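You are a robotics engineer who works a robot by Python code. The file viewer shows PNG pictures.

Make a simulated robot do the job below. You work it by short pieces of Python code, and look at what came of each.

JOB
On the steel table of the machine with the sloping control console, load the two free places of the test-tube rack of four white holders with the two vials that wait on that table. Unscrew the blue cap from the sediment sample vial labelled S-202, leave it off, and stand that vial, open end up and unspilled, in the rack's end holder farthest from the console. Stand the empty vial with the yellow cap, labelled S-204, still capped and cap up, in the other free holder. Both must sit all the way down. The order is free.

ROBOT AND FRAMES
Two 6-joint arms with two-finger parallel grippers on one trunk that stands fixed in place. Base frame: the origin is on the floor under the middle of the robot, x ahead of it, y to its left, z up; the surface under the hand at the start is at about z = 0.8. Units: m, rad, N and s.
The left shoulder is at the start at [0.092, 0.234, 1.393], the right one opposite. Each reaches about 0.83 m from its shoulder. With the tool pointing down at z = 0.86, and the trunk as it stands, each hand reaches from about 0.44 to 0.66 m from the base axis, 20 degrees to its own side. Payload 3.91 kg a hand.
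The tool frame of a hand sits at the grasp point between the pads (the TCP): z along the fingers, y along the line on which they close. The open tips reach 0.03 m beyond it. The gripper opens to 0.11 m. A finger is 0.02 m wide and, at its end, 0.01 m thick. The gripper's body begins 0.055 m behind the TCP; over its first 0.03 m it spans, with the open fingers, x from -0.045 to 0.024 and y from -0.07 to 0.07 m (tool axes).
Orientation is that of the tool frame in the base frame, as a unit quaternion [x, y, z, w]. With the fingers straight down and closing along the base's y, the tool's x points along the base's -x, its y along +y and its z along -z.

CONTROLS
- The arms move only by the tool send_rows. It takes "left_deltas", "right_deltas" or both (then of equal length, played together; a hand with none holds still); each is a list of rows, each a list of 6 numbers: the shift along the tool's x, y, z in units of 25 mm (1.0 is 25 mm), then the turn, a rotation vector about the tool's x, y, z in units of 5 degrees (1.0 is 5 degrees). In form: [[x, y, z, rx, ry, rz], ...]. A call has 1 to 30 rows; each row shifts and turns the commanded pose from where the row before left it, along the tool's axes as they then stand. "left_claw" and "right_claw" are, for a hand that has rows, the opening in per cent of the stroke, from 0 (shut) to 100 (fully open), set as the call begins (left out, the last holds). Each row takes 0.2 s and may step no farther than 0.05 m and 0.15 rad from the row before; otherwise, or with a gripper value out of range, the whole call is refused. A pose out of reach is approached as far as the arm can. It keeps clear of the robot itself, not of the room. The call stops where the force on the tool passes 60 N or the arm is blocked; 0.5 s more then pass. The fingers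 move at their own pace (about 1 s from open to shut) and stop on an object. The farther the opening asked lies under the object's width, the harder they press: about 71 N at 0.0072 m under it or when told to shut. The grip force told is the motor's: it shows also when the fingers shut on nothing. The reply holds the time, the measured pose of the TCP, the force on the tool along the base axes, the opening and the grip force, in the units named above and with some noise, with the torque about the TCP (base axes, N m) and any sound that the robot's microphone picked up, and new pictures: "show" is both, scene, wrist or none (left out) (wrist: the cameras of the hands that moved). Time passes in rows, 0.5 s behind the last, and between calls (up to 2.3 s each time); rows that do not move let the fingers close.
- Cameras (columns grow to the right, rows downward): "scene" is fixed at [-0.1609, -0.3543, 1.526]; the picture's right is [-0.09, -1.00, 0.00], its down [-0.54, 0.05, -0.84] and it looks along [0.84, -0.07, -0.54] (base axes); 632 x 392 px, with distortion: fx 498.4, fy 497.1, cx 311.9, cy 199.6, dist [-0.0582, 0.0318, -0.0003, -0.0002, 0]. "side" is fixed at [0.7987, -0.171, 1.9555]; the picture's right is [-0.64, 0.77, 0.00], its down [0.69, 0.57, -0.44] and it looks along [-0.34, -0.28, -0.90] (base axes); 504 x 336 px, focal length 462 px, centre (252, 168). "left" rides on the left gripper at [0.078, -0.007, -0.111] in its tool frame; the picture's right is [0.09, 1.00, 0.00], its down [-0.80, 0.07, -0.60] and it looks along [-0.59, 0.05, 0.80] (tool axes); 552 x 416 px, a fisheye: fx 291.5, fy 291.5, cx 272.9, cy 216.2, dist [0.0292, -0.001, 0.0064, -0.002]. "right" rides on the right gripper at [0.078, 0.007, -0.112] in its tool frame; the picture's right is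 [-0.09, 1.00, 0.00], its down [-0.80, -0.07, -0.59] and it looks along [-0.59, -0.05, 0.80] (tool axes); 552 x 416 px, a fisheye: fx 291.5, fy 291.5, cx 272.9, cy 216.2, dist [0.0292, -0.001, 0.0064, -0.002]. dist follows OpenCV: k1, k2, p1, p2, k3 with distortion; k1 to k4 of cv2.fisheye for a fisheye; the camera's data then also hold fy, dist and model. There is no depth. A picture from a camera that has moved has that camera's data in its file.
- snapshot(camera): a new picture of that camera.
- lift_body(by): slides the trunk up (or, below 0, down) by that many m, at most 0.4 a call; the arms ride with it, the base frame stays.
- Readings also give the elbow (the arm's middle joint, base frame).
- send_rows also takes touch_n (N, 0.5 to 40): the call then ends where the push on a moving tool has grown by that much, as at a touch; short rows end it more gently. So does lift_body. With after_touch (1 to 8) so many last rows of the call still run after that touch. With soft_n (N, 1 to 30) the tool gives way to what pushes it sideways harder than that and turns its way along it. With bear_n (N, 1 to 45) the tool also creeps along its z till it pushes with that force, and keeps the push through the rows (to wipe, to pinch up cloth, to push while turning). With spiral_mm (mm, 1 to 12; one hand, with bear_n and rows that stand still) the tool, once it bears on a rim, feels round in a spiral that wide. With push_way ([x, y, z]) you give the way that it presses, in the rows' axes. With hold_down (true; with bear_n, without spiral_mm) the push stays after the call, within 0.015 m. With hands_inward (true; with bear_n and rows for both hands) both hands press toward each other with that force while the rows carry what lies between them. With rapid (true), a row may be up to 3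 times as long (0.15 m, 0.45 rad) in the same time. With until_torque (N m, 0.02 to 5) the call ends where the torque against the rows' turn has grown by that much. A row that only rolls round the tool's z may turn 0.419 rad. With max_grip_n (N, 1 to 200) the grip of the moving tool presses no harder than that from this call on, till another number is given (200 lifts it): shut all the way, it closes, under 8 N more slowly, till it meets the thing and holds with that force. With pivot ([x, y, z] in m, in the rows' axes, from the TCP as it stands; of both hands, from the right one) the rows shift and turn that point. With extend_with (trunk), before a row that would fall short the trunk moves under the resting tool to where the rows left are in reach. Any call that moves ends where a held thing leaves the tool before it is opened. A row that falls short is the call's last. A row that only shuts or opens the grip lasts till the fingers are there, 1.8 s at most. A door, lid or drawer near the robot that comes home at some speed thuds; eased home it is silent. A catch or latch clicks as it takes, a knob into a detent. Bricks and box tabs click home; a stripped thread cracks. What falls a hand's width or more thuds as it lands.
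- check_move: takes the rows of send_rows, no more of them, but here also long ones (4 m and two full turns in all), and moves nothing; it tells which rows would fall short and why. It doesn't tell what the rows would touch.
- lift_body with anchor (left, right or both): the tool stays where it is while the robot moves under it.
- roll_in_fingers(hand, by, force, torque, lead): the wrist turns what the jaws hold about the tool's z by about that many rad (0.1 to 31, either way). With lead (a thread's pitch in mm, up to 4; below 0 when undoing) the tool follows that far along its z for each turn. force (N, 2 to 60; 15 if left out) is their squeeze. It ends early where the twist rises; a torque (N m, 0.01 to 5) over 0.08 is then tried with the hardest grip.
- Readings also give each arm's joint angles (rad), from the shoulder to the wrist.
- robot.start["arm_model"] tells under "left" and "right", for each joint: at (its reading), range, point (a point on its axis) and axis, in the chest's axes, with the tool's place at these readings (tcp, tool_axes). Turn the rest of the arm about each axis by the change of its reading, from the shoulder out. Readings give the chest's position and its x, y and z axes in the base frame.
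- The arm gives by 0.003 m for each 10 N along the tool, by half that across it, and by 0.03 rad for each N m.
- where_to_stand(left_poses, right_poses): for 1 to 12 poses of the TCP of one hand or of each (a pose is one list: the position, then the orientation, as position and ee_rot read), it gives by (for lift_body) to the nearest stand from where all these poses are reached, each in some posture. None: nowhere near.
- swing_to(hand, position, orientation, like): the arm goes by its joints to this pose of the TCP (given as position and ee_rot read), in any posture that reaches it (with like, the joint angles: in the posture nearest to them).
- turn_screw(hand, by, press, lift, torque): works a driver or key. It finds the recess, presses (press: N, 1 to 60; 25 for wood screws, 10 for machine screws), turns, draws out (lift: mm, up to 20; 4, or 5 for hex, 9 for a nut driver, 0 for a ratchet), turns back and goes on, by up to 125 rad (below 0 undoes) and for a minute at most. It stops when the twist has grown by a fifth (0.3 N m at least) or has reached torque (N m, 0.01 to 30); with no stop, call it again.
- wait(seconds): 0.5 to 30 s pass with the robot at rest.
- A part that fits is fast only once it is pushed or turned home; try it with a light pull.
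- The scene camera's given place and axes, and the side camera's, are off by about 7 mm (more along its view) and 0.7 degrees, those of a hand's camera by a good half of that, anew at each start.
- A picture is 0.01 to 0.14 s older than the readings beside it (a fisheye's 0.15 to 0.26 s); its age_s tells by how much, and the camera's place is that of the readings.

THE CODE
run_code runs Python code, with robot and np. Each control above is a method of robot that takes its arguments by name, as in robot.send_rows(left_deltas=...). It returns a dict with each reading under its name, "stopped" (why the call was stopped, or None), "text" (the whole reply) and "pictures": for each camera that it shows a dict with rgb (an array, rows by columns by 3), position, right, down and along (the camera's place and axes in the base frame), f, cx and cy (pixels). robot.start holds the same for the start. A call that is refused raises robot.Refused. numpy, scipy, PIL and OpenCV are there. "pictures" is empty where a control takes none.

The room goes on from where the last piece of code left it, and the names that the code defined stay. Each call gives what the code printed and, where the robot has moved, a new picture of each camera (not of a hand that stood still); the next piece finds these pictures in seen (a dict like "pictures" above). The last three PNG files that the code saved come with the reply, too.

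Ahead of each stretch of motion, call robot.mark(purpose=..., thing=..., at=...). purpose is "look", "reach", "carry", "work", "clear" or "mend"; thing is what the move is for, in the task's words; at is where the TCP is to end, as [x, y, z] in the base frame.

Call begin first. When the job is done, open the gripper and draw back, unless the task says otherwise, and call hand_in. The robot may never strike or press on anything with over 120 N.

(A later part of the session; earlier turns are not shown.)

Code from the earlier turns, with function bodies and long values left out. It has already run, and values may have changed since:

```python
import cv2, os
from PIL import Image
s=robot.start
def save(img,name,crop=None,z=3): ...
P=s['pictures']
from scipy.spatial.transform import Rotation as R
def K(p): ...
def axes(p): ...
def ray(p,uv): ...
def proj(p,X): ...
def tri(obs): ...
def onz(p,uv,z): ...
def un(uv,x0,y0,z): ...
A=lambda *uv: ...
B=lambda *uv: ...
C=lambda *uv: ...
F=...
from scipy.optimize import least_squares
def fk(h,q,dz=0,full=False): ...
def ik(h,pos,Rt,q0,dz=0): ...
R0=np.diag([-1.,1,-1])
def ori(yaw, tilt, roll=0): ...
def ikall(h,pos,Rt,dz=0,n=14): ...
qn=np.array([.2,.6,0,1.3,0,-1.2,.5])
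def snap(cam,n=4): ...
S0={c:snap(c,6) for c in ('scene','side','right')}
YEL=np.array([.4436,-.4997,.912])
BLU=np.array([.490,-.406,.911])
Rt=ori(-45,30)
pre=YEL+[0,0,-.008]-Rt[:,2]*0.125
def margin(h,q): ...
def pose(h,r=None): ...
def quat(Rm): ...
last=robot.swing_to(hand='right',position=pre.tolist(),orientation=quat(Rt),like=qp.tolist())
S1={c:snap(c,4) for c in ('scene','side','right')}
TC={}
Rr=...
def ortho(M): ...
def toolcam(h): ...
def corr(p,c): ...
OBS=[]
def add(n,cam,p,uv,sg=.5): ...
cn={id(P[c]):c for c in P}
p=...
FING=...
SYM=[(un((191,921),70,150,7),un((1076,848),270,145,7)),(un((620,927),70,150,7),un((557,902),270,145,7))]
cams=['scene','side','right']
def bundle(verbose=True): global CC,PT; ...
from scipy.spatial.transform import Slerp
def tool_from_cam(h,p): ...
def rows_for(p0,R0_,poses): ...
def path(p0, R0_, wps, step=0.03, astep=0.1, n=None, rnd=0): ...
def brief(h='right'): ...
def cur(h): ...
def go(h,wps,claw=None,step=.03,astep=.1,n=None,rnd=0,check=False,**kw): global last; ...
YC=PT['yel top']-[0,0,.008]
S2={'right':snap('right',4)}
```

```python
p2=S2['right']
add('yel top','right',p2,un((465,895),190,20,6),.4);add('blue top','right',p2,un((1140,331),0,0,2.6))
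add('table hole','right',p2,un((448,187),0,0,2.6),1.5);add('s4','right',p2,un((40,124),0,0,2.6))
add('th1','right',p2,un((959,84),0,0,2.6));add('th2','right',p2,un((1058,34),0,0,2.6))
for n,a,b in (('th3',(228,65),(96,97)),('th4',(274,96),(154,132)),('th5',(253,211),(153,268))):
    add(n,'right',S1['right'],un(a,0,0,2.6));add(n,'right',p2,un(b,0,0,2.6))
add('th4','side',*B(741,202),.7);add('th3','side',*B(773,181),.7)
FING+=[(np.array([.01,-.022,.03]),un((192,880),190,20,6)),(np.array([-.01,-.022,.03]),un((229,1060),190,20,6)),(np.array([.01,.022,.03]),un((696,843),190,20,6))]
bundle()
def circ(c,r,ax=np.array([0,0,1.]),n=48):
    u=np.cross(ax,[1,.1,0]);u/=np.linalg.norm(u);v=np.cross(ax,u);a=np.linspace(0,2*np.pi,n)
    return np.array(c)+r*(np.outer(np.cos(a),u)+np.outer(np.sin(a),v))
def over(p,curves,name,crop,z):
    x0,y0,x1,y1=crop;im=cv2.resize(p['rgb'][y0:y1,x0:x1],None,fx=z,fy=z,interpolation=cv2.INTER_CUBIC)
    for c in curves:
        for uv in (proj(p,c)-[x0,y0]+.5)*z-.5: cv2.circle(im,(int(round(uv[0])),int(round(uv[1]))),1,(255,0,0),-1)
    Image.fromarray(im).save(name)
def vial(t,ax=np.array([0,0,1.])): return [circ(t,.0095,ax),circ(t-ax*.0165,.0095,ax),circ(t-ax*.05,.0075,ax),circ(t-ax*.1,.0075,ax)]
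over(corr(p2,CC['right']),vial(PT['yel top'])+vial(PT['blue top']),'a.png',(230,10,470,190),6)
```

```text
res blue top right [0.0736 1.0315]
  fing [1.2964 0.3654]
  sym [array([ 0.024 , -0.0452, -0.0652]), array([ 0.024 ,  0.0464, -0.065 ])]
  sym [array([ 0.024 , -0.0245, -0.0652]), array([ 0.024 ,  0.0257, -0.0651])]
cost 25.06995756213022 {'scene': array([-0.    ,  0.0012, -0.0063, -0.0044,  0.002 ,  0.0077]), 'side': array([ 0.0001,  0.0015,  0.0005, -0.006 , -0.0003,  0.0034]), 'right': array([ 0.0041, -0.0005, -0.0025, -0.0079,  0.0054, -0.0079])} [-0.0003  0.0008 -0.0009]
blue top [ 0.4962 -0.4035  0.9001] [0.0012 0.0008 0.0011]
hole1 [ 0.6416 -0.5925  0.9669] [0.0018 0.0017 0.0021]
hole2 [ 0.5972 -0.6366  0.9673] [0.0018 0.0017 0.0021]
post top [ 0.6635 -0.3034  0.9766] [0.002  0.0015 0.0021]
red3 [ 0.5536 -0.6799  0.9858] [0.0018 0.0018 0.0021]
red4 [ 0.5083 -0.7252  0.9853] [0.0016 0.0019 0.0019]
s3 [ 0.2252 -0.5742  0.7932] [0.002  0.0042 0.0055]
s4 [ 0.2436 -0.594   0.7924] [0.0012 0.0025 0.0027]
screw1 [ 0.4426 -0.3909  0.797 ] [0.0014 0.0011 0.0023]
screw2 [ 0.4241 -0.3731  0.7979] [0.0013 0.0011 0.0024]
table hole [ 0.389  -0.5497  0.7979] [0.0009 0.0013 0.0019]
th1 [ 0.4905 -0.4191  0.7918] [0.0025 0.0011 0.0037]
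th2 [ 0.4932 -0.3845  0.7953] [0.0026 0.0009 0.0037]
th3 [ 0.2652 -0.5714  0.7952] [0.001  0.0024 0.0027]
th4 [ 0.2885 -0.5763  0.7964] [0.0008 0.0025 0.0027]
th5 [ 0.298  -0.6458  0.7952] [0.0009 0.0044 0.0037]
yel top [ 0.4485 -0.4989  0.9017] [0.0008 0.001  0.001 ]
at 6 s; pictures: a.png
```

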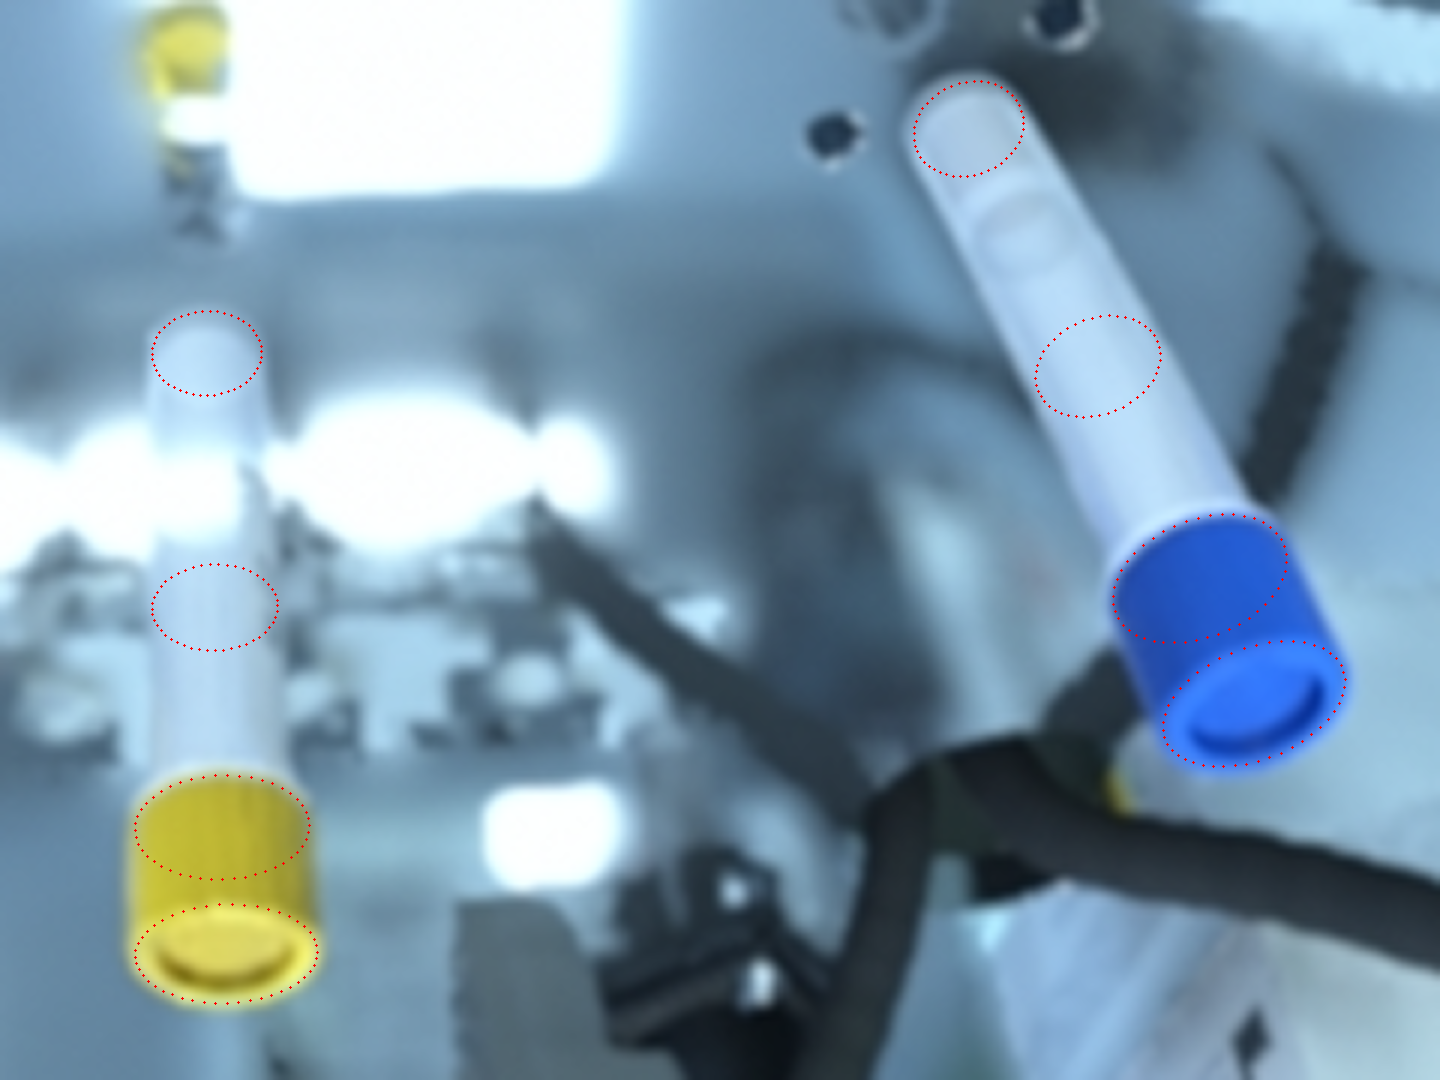

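```python
YT=onz(corr(p2,CC['right']),un((465,895),190,20,6),.9026);print(YT)
GT=np.array([-.003,0,.018])
go('right',[(YT-Rt@GT,Rt)],step=.012)
p3=snap('right',4)
over(corr(p3,CC['right']),vial(YT),'a.png',(190,40,360,240),6)
p,Rr=tool_from_cam('right',p3);print((YT-p)@Rr)
```

```text
[ 0.4475 -0.4978  0.9026]
t 7.3 stopped None right [0.4396, -0.4898, 0.9167] [0.371, 0.892, -0.099, 0.239] F [0.1, 0.1, 0.0] T [0.03, 0.01, 0.01] w 0.0436 g 0.1 [-0.063, 0.565, 0.0, 1.676, 0.166, -1.246, 0.892]
  > right joints allow a turn about the tool's z of: [2.094, -3.84]
  err mm [ 2.0449 -0.5807  0.5143] deg [ 0.0396 -0.1492 -0.1411]
[-0.0011 -0.001   0.0175]
at 7 s; pictures: scene, right, side, a.png
```

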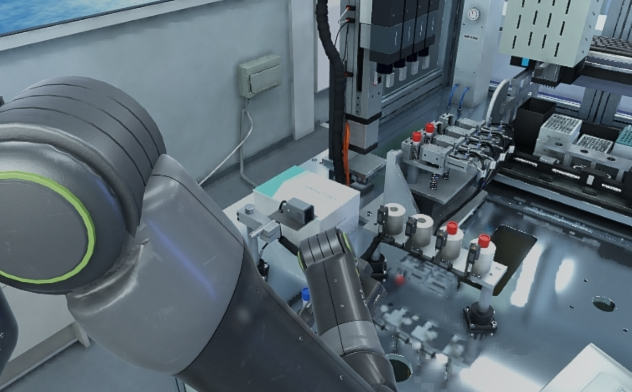

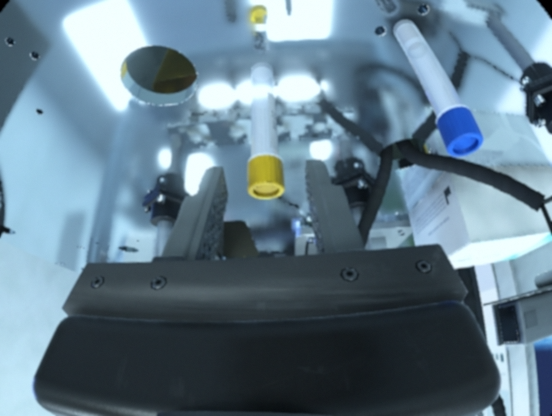

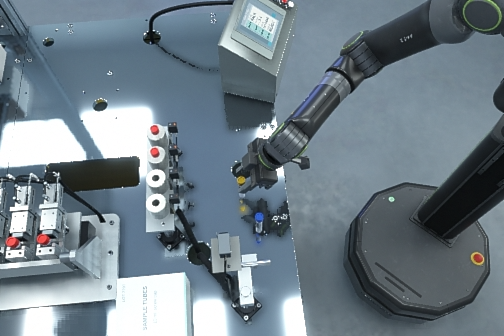

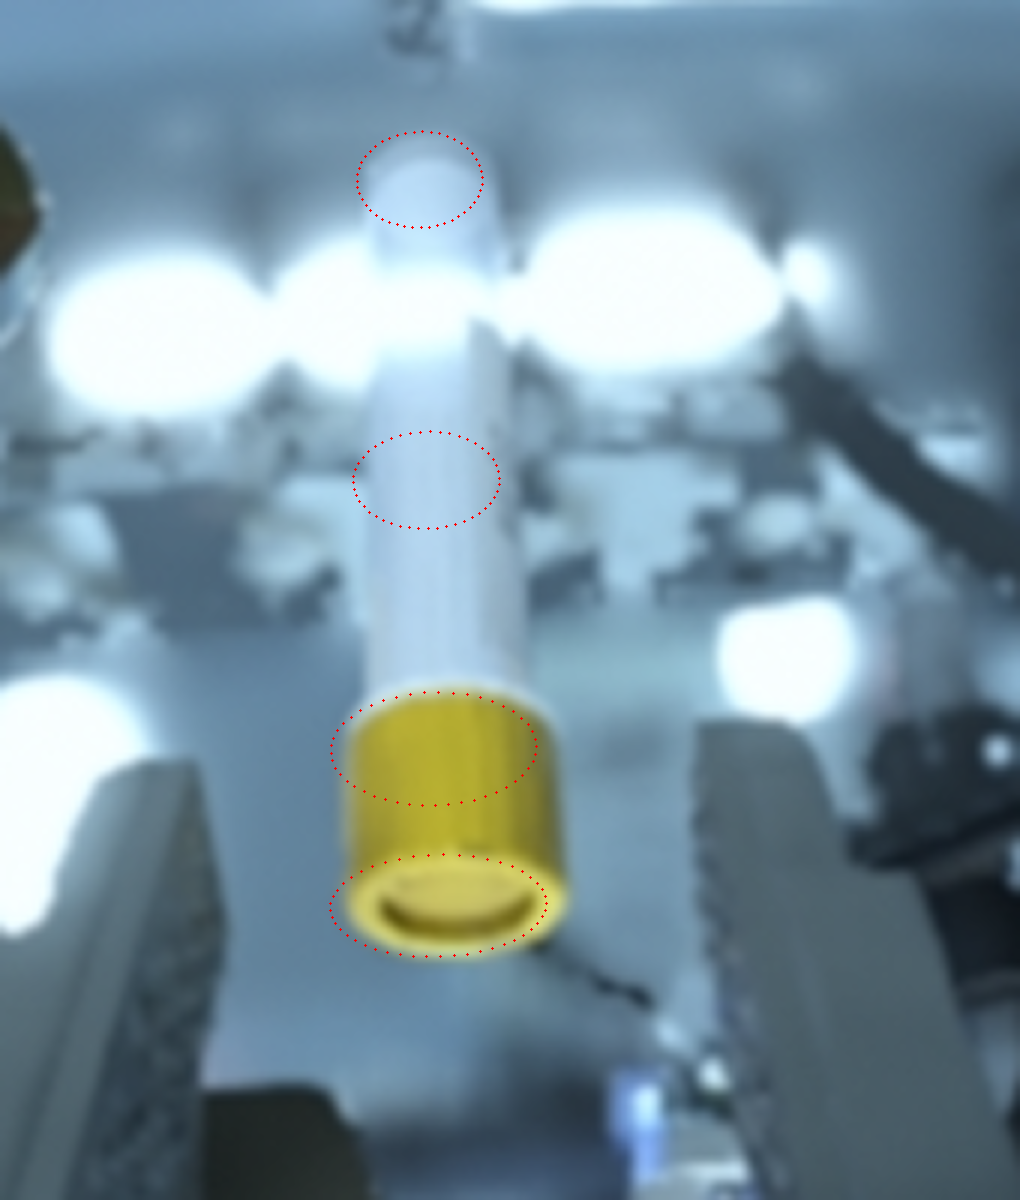

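```python
c0=tool_from_cam('right',S1['right']);c1=tool_from_cam('right',p2)
t1=YC-Rt[:,2]*.055;t2=YT-Rt@GT
def chain(cmd,c,t): # commanded pose after rows made from reading c to target t
    return cmd[0]+cmd[1]@c[1].T@(t[0]-c[0]),cmd[1]@c[1].T@t[1]
k1=chain((pre,Rt),c0,(t1,Rt));k2=chain(k1,c1,(t2,Rt))
CMD={'right':k2,'left':(np.array([.6403,.234,.9696]),R0.copy())}
print(k2[0]-t2,np.degrees(R.from_matrix(k2[1]@Rt.T).as_rotvec()))
def camat(h,p,ps):
    q=dict(p);q['position']=ps[0]+ps[1]@TC[h][0];q['right'],q['down'],q['along']=(ps[1]@TC[h][1]).T;return q
def dev(h):
    p1,r1=cur(h);print('  reading-cmd mm',((p1-CMD[h][0])*1000).round(1),'deg',np.degrees(R.from_matrix(r1@CMD[h][1].T).as_rotvec()).round(2))
def go(h,wps,claw=None,step=.03,astep=.1,n=None,rnd=0,check=False,**kw):
    p0,r0=CMD[h];rows=rows_for(p0,r0,path(p0,r0,wps,step,astep,n,rnd))
    if check: print(len(rows),robot.check_move(**{h+'_deltas':rows})['text']);return
    a={h+'_deltas':rows}
    if claw is not None: a[h+'_claw']=claw
    global last
    last=robot.send_rows(**a,**kw);brief(h);CMD[h]=(np.array(wps[-1][0],float),wps[-1][1]);dev(h)
    if last['stopped']: CMD[h]=(cur(h)[0],wps[-1][1])
def claw(h,v,**kw):
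    global last
    last=robot.send_rows(**{h+'_deltas':[[0]*6],h+'_claw':v},**kw);brief(h);dev(h)
claw('right',0,max_grip_n=30)
p4=snap('right',4)
save(np.hstack([p3['rgb'][40:240,210:320],p4['rgb'][40:240,210:320]]),'a.png',None,6)
```

```text
[0.0006 0.0005 0.0006] [-0.2087 -0.0993 -0.0234]
t 9.6 stopped None right [0.4387, -0.4904, 0.9171] [0.37, 0.892, -0.101, 0.239] F [-0.4, 0.0, -1.2] T [0.01, 0.01, -0.02] w 0.0191 g 26.8 [-0.065, 0.565, 0.0, 1.677, 0.162, -1.248, 0.89]
  > right joints allow a turn about the tool's z of: [2.094, -3.84]
  reading-cmd mm [ 0.1 -2.1  1. ] deg [ 0.07  0.07 -0.1 ]
at 10 s; pictures: scene, right, side, a.png
```

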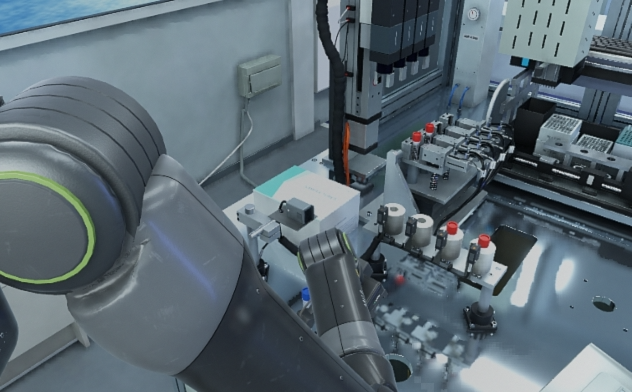

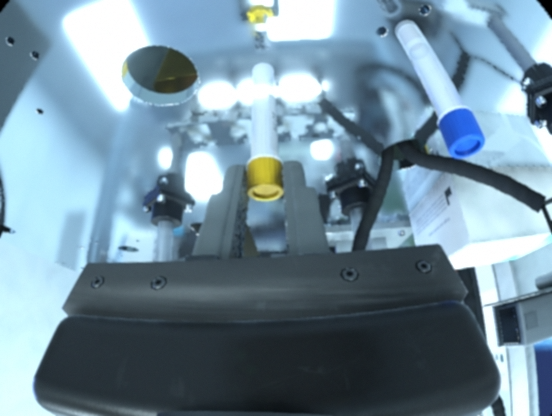

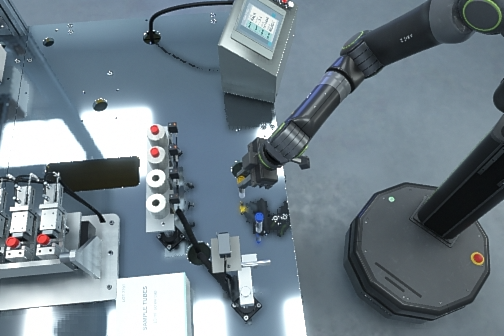

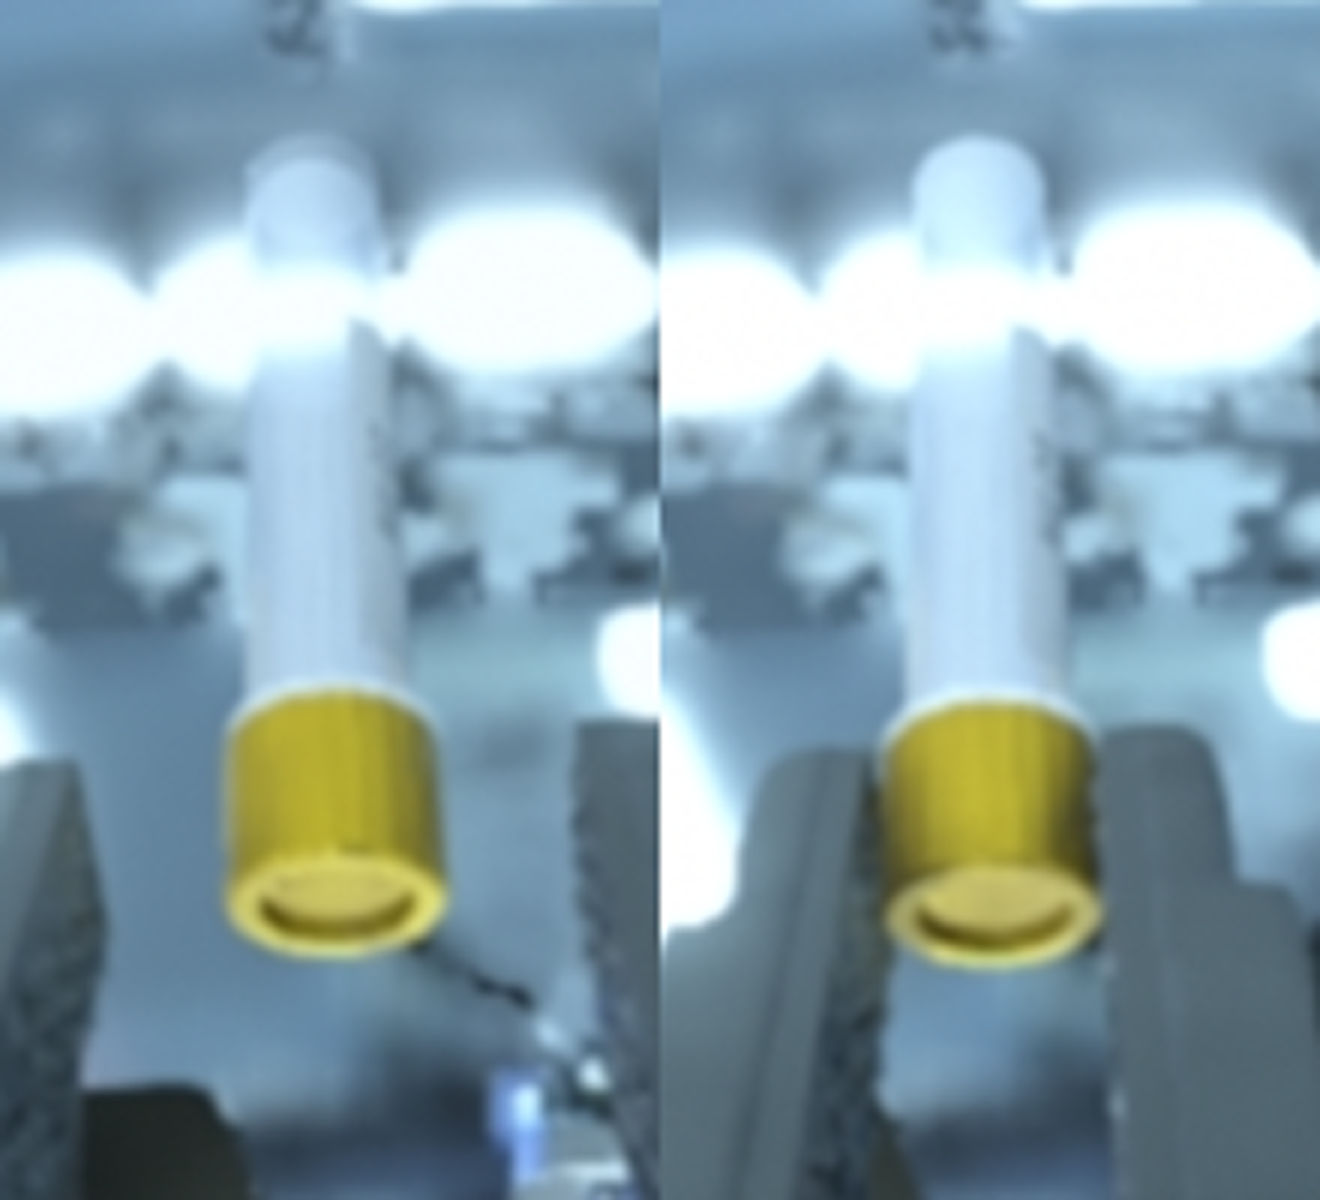

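```python
H2=PT['hole2']+[-.001,.001,.001];H1=PT['hole1']+[-.001,.001,.001]
off=CMD['right'][0]-(YT-[0,0,.102]) # TCP relative to the vial's foot
print(off,H2)
tg=H2+off+[0,0,.05]
wps=[(CMD['right'][0]+[0,0,.04],Rt),(CMD['right'][0]+[.045,-.045,.222],Rt),(tg,Rt)]
p0,r0=CMD['right'];ck=robot.check_move(right_deltas=rows_for(p0,r0,path(p0,r0,wps,.035,rnd=.05)));print(ck)
for pp,_ in path(p0,r0,wps,.035,rnd=.05): print(pp-off,ik('right',pp,Rt,qn))
```

```text
[-0.0076  0.0087  0.1167] [ 0.5962 -0.6356  0.9683]
{'stopped': None, 'text': 'every row is in reach', 'every row is in reach': '', 'pictures': {}}
[ 0.4475 -0.4978  0.8125] (array([-0.0514,  0.5837,  0.    ,  1.6939,  0.1847, -1.2795,  0.8894]), np.float64(7.667739951561765e-11))
[ 0.4485 -0.4989  0.8309] (array([-0.0476,  0.617 ,  0.    ,  1.7406,  0.2141, -1.328 ,  0.9033]), np.float64(3.904647951983386e-10))
[ 0.4533 -0.5036  0.8578] (array([-0.0298,  0.6739,  0.    ,  1.7879,  0.2672, -1.3889,  0.923 ]), np.float64(2.1053267586080257e-08))
[ 0.4598 -0.5102  0.8905] (array([-0.001 ,  0.7484,  0.    ,  1.8323,  0.3388, -1.4543,  0.9492]), np.float64(8.737384128522142e-12))
[ 0.4679 -0.5183  0.9233] (array([ 0.0372,  0.8276,  0.    ,  1.8579,  0.4181, -1.5076,  0.9733]), np.float64(6.228008653289626e-10))
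[ 0.4752 -0.5255  0.9526] (array([ 0.0754,  0.8979,  0.    ,  1.871 ,  0.491 , -1.5477,  0.9922]), np.float64(6.7603657315820864e-09))
[ 0.4817 -0.5321  0.9781] (array([ 0.1126,  0.9572,  0.    ,  1.8734,  0.5544, -1.5774,  1.0038]), np.float64(9.407977242826316e-15))
[ 0.491  -0.5409  0.9984] (array([ 0.1559,  0.9994,  0.    ,  1.8493,  0.603 , -1.5927,  0.9953]), np.float64(2.848733753182345e-14))
[ 0.5056 -0.5543  1.0137] (array([ 0.2125,  1.0204,  0.    ,  1.7869,  0.632 , -1.5942,  0.9563]), np.float64(2.166790412749705e-08))
[ 0.5272 -0.5739  1.0208] (array([ 0.2862,  1.0105,  0.    ,  1.672 ,  0.6292, -1.5749,  0.8779]), np.float64(4.374247591631056e-10))
[ 0.5526 -0.5966  1.0201] (array([ 0.3704,  0.9795,  0.    ,  1.5192,  0.6013, -1.5341,  0.7782]), np.float64(1.1540903300018802e-13))
[ 0.5734 -0.6152  1.0192] (array([ 0.4462,  0.9537,  0.    ,  1.382 ,  0.5744, -1.4932,  0.6952]), np.float64(3.327378590614686e-09))
[ 0.5873 -0.6276  1.0186] (array([ 0.5012,  0.9366,  0.    ,  1.2825,  0.5548, -1.461 ,  0.6388]), np.float64(2.0428806713507198e-13))
[ 0.5962 -0.6356  1.0183] (array([ 0.5387,  0.9259,  0.    ,  1.2148,  0.5415, -1.438 ,  0.6022]), np.float64(1.3073647628870954e-11))
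at 10 s; pictures: scene, side
```

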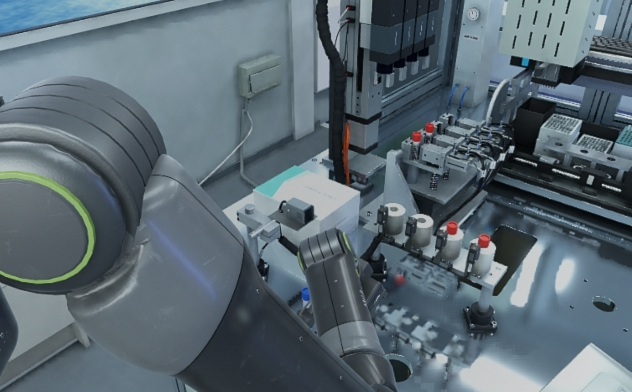

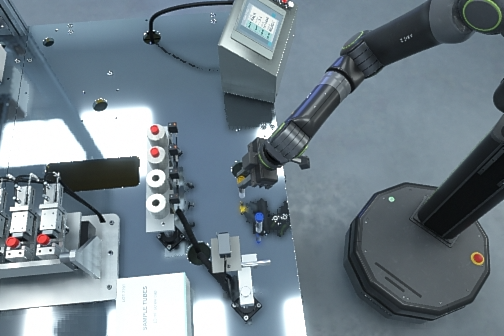

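```python
robot.mark(purpose='carry',thing='empty vial with the yellow cap, S-204',at=(H2+off-[0,0,.084]).tolist())
kg=CMD['right']
go('right',wps,step=.035,rnd=.05)
S5={c:snap(c,5) for c in ('scene','side','right')};k5=CMD['right']
save(S5['right']['rgb'],'a.png',(140,0,390,210),5.5)
save(S5['scene']['rgb'],'b.png',(360,120,500,270),8)
save(S5['side']['rgb'],'c.png',(110,110,220,240),9)
```

```text
t 11.1 stopped stopped in row 6 (right hand): the held thing left the tool; the commanded pose is now the measured one right [0.4661, -0.5153, 1.0554] [0.37, 0.892, -0.099, 0.239] F [-0.8, -0.1, -0.4] T [-0.01, 0.01, -0.01] w 0.0151 g 0.1 [0.051, 0.871, 0.0, 1.881, 0.459, -1.534, 0.997]
  > right joints allow a turn about the tool's z of: [1.92, -3.84]
  > stopped in row 6 (right hand): the held thing left the tool; the commanded pose is now the measured one
  reading-cmd mm [-122.1  112.   -78.3] deg [-0.1   0.08 -0.13]
at 12 s; pictures: scene, right, side, a.png, b.png, c.png
```

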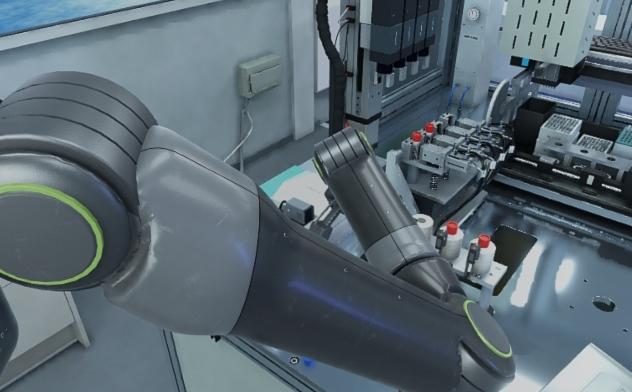

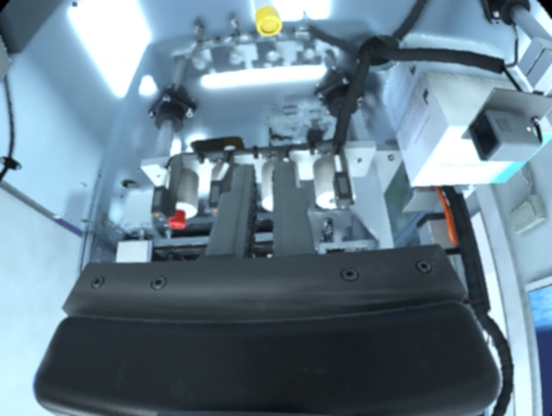

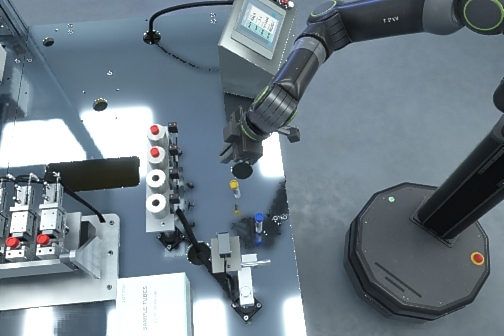

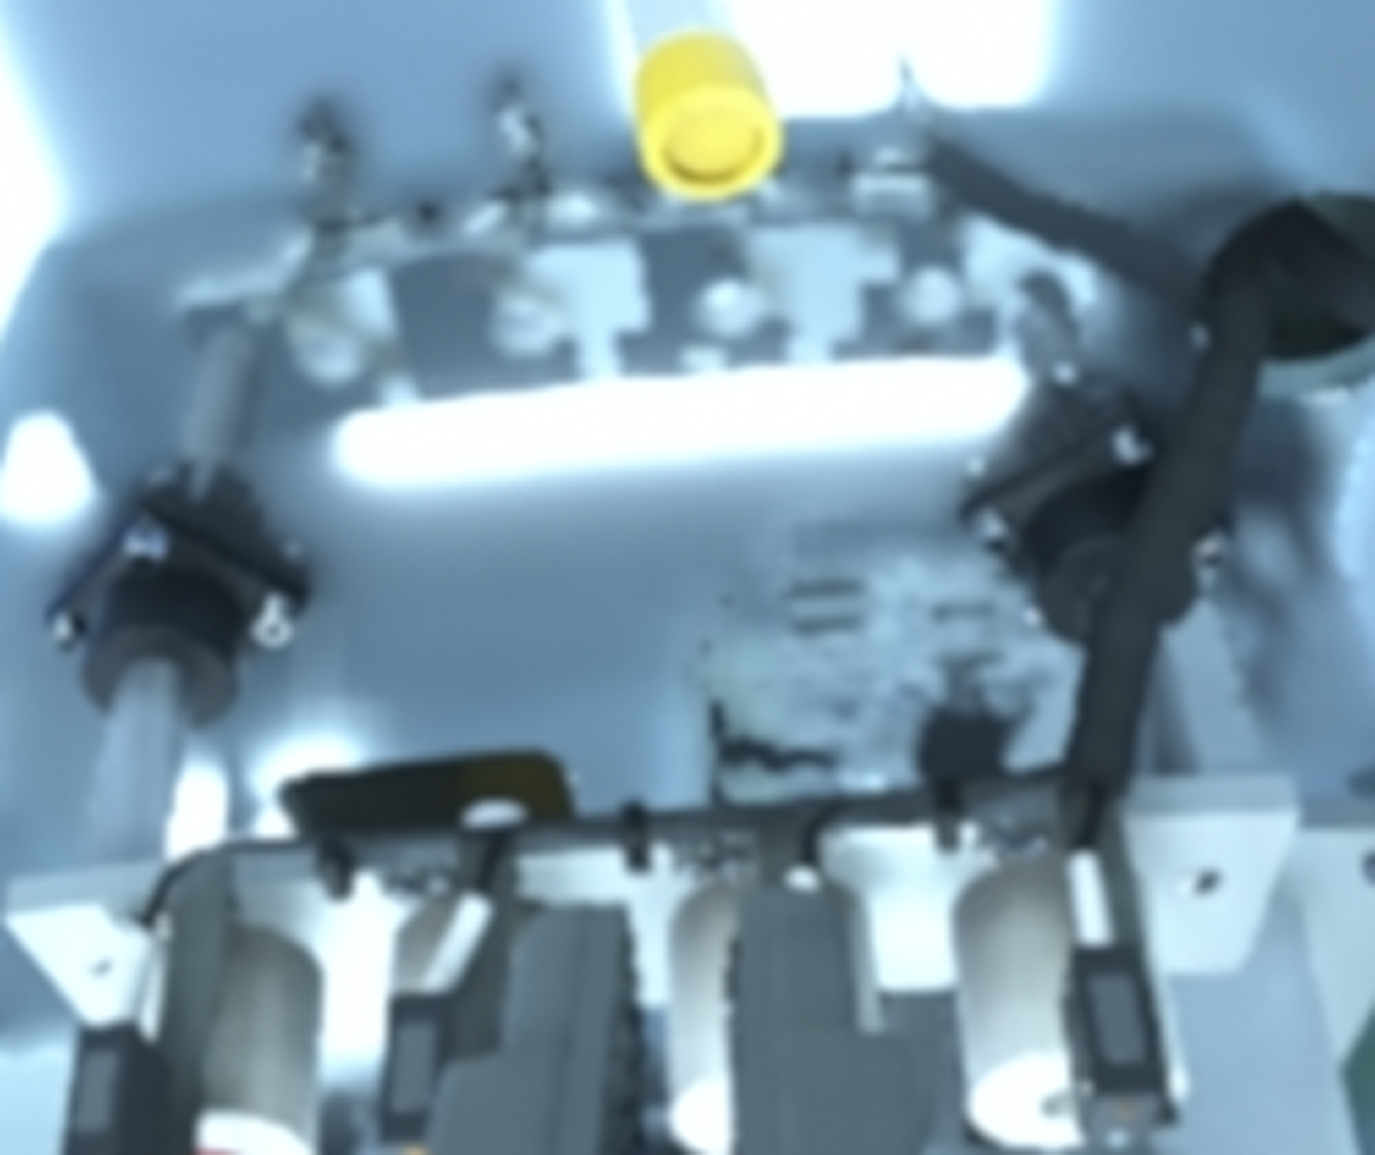

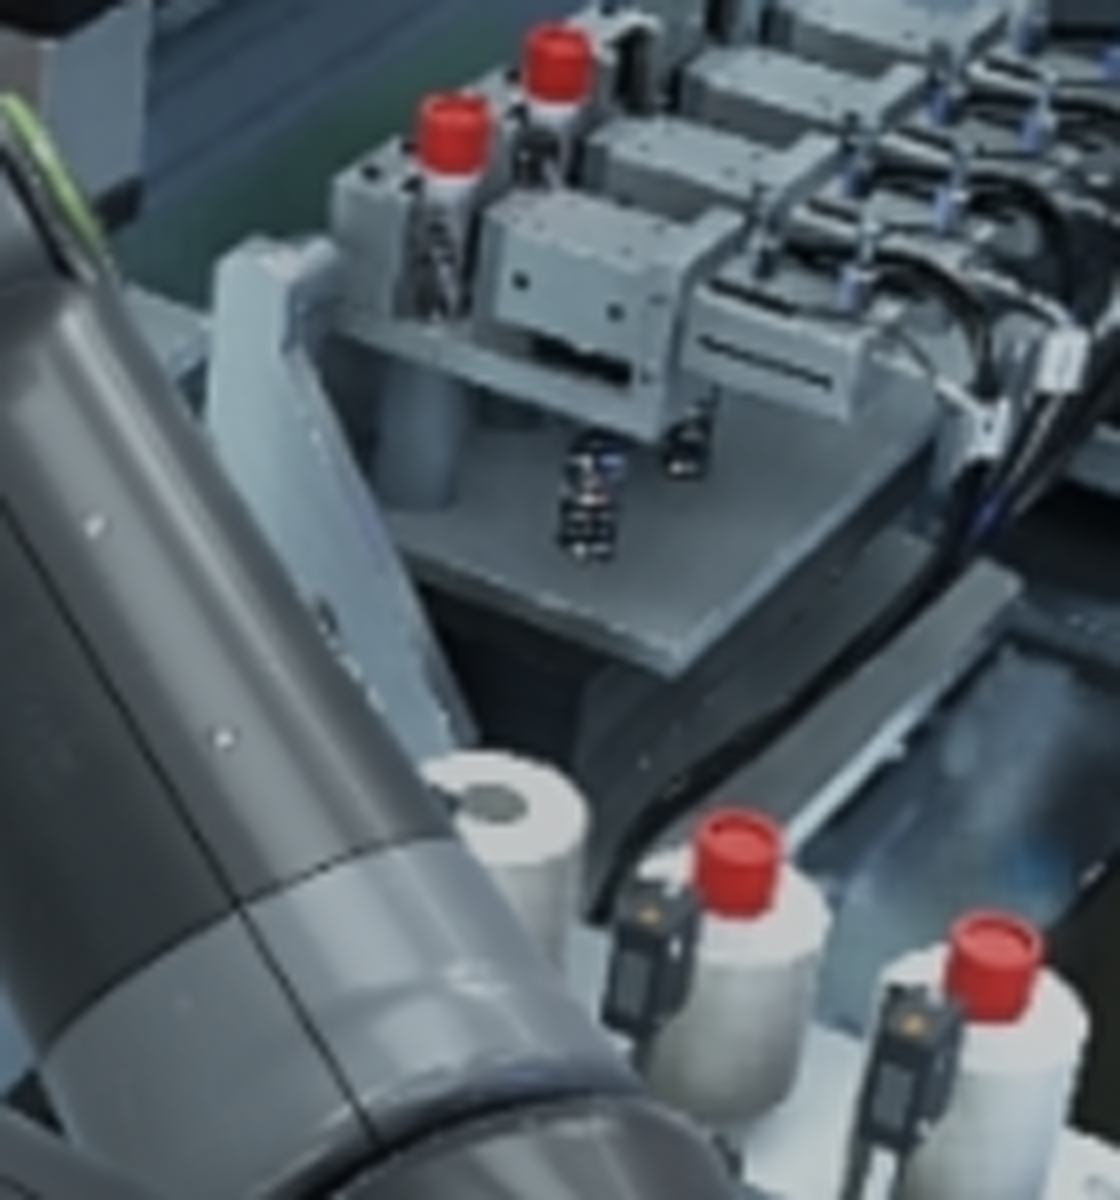

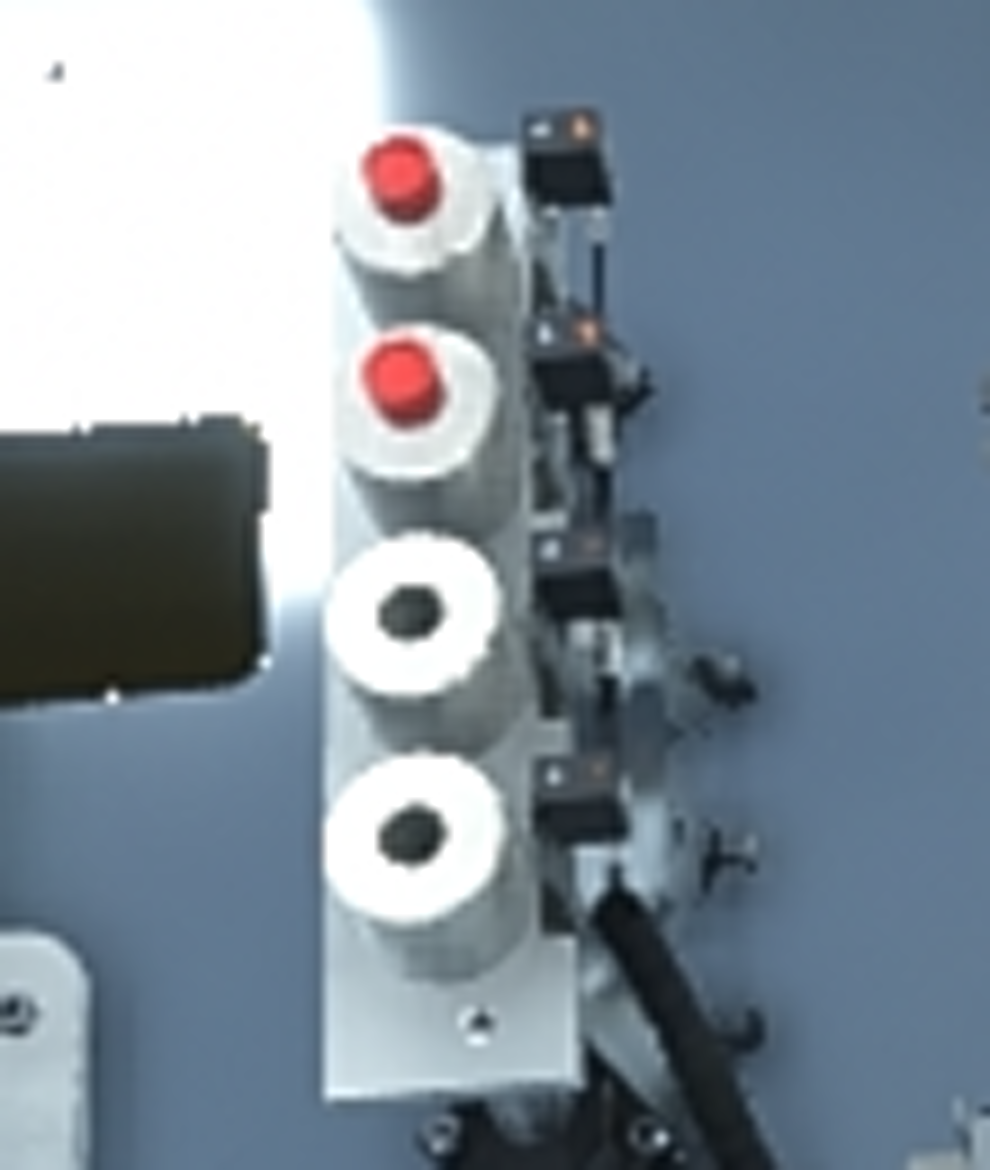

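```python
S6={c:snap(c,4) for c in ('scene','side','right')}
save(np.hstack([S0['side']['rgb'][150:260,200:290],S5['side']['rgb'][150:260,200:290],S6['side']['rgb'][150:260,200:290]]),'a.png',None,6)
save(np.vstack([S5['right']['rgb'][0:80,180:360],S6['right']['rgb'][0:80,180:360]]),'b.png',None,7)
save(S6['scene']['rgb'],'c.png',None,2)
print(last['text'])
```

```text
time: 11.1
left_position: [0.6402, 0.2345, 0.9693]
left_ee_rot: [-0.002, 1.0, 0.001, -0.001]
left_ft_force: [-0.1, -0.5, 0.1]
left_torque: [0.0, 0.0, -0.02]
left_width: 0.11
left_grip_force: 0.1
left_joint angles: [0.763, 0.147, 0.0, 0.92, 0.175, -1.665, 0.091]
left_elbow: [0.3484, 0.2574, 1.1545]
right_position: [0.4661, -0.5153, 1.0554]
right_ee_rot: [0.37, 0.892, -0.099, 0.239]
right_ft_force: [-0.8, -0.1, -0.4]
right_torque: [-0.01, 0.01, -0.01]
right_width: 0.0151
right_grip_force: 0.1
right_joint angles: [0.051, 0.871, 0.0, 1.881, 0.459, -1.534, 0.997]
right_elbow: [0.1152, -0.5026, 1.1632]
right joints allow a turn about the tool's z of: [1.92, -3.84]
trunk travel left (down, up): [-0.883, 0.057]
chest position: [0.0054, -0.0018, 1.3874]
chest axes: [[1.0, 0.0, -0.0042], [0.0, 1.0, 0.0014], [0.0042, -0.0014, 1.0]]
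stopped in row 6 (right hand): the held thing left the tool; the commanded pose is now the measured one
at 12 s; pictures: a.png, b.png, c.png
```

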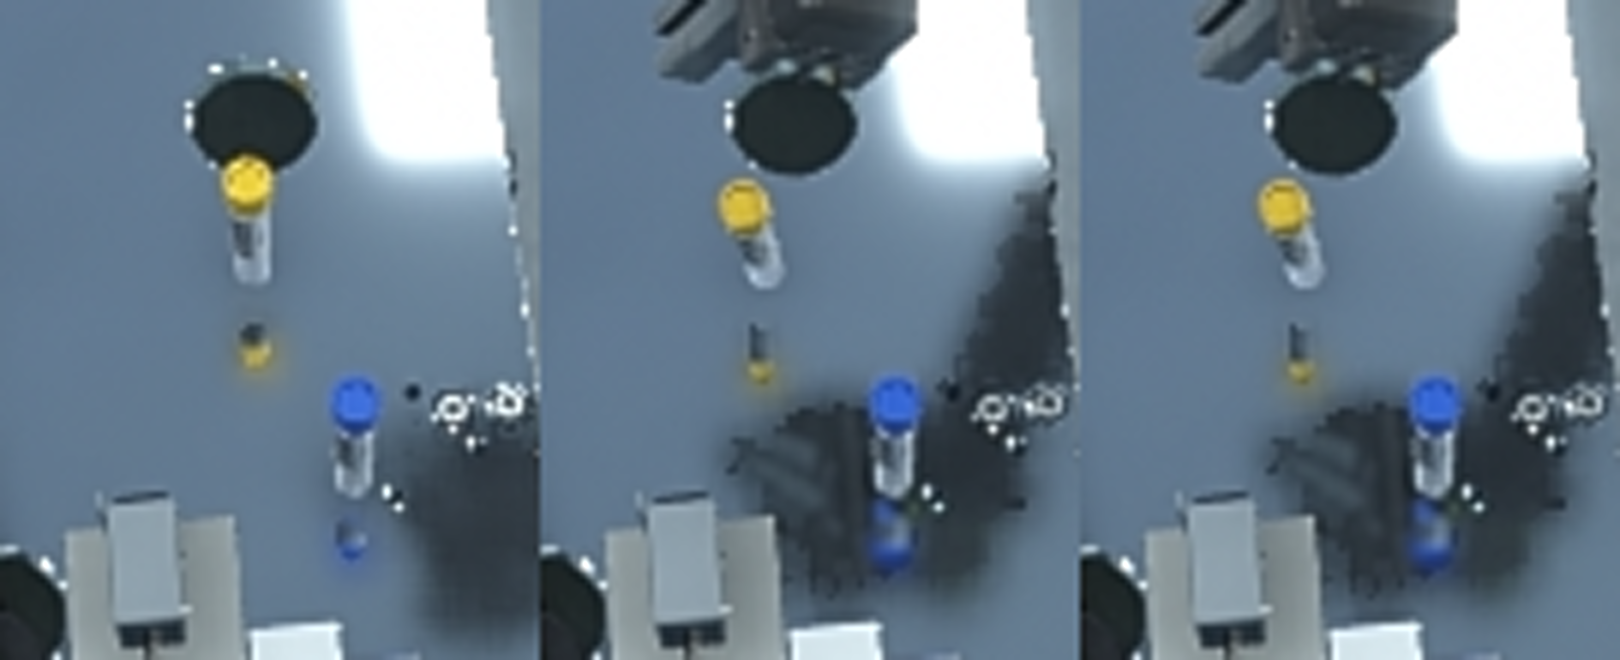

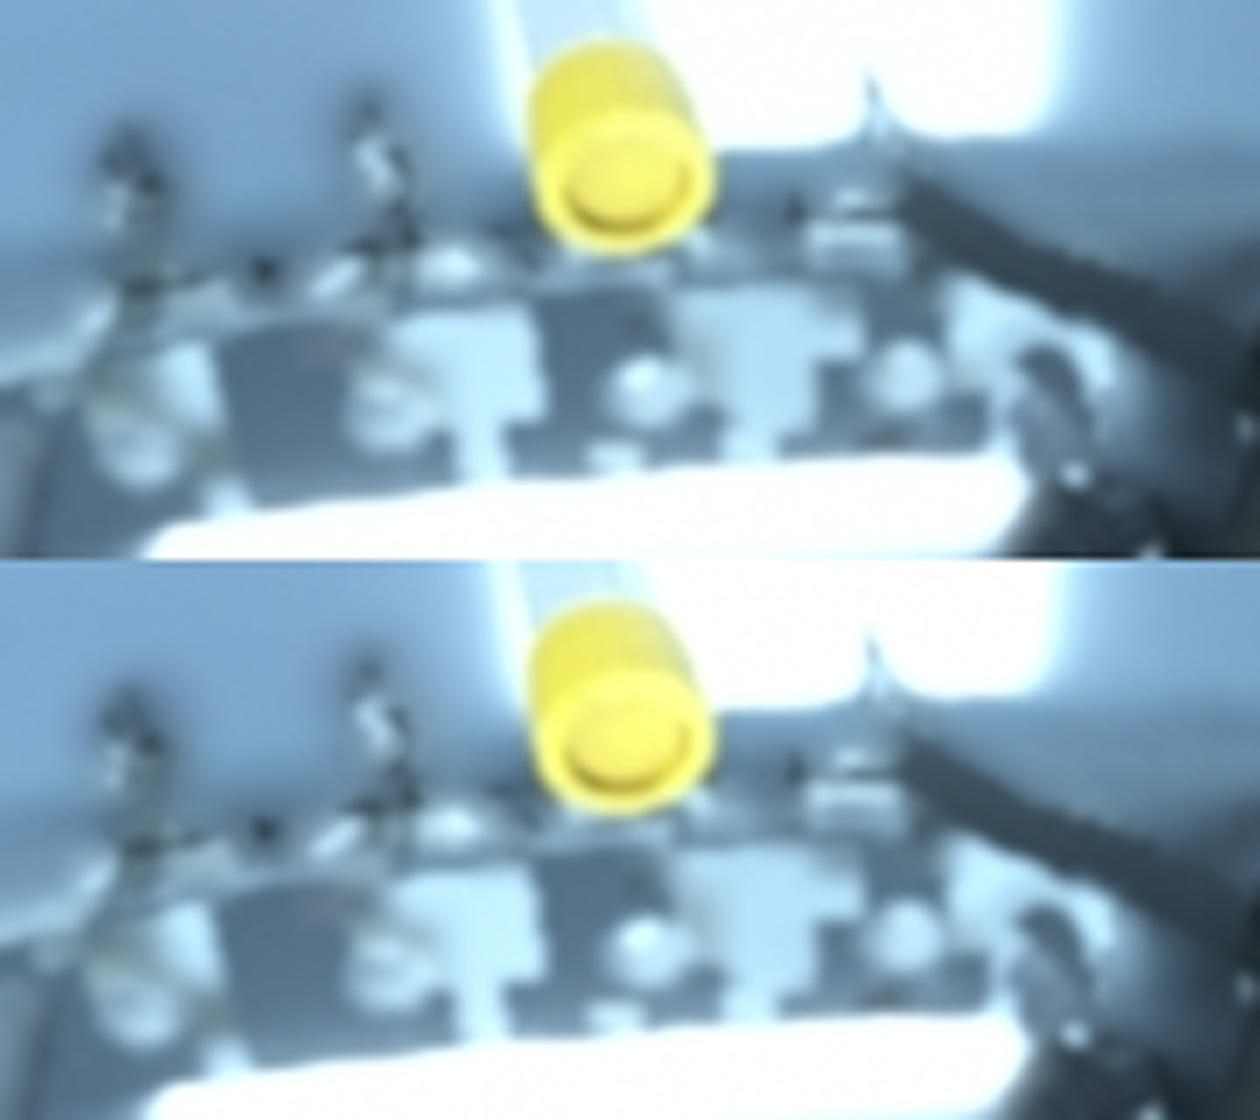

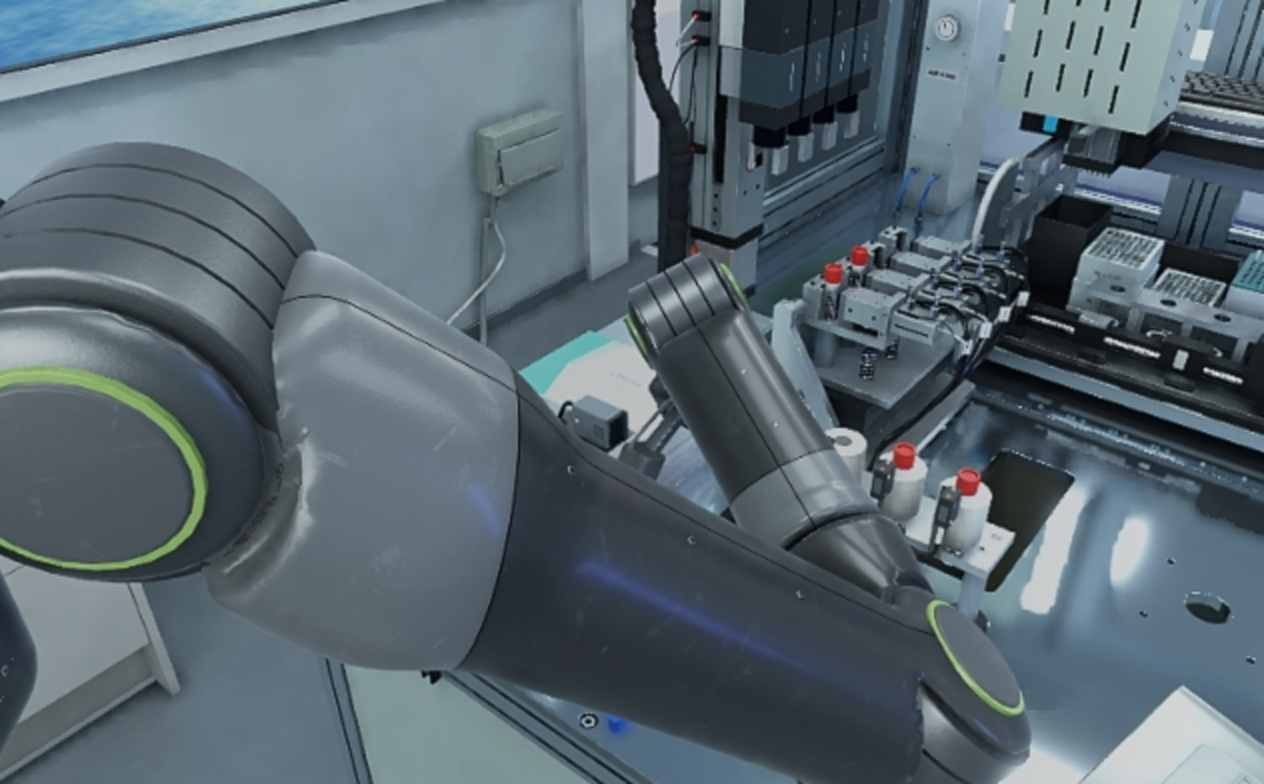

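```python
print(tri([(corr(S6['side'],CC['side']),un((1284-1080,204),200,150,6)),(corr(S6['right'],CC['right']),un((623,182),180,0,7))]), onz(corr(S6['side'],CC['side']),un((1306-1080,274),200,150,6),.8))
last=robot.wait(seconds=2);brief()
S7={c:snap(c,4) for c in ('scene','side','right')}
save(np.hstack([S0['side']['rgb'][150:260,200:290],S6['side']['rgb'][150:260,200:290],S7['side']['rgb'][150:260,200:290]]),'a.png',None,6)
save(S7['right']['rgb'],'b.png',(150,0,400,130),6)
```

```text
(array([ 0.4696, -0.5069,  0.9003]), [0.0008, 0.0008]) [ 0.4582 -0.5079  0.8   ]
t 13.5 stopped None right [0.4662, -0.5151, 1.0559] [0.37, 0.893, -0.099, 0.237] F [-0.6, 0.4, -0.2] T [0.01, -0.01, 0.01] w 0.0 g 4.7 [0.052, 0.871, 0.0, 1.88, 0.461, -1.538, 0.995]
at 14 s; pictures: scene, right, side, a.png, b.png
```

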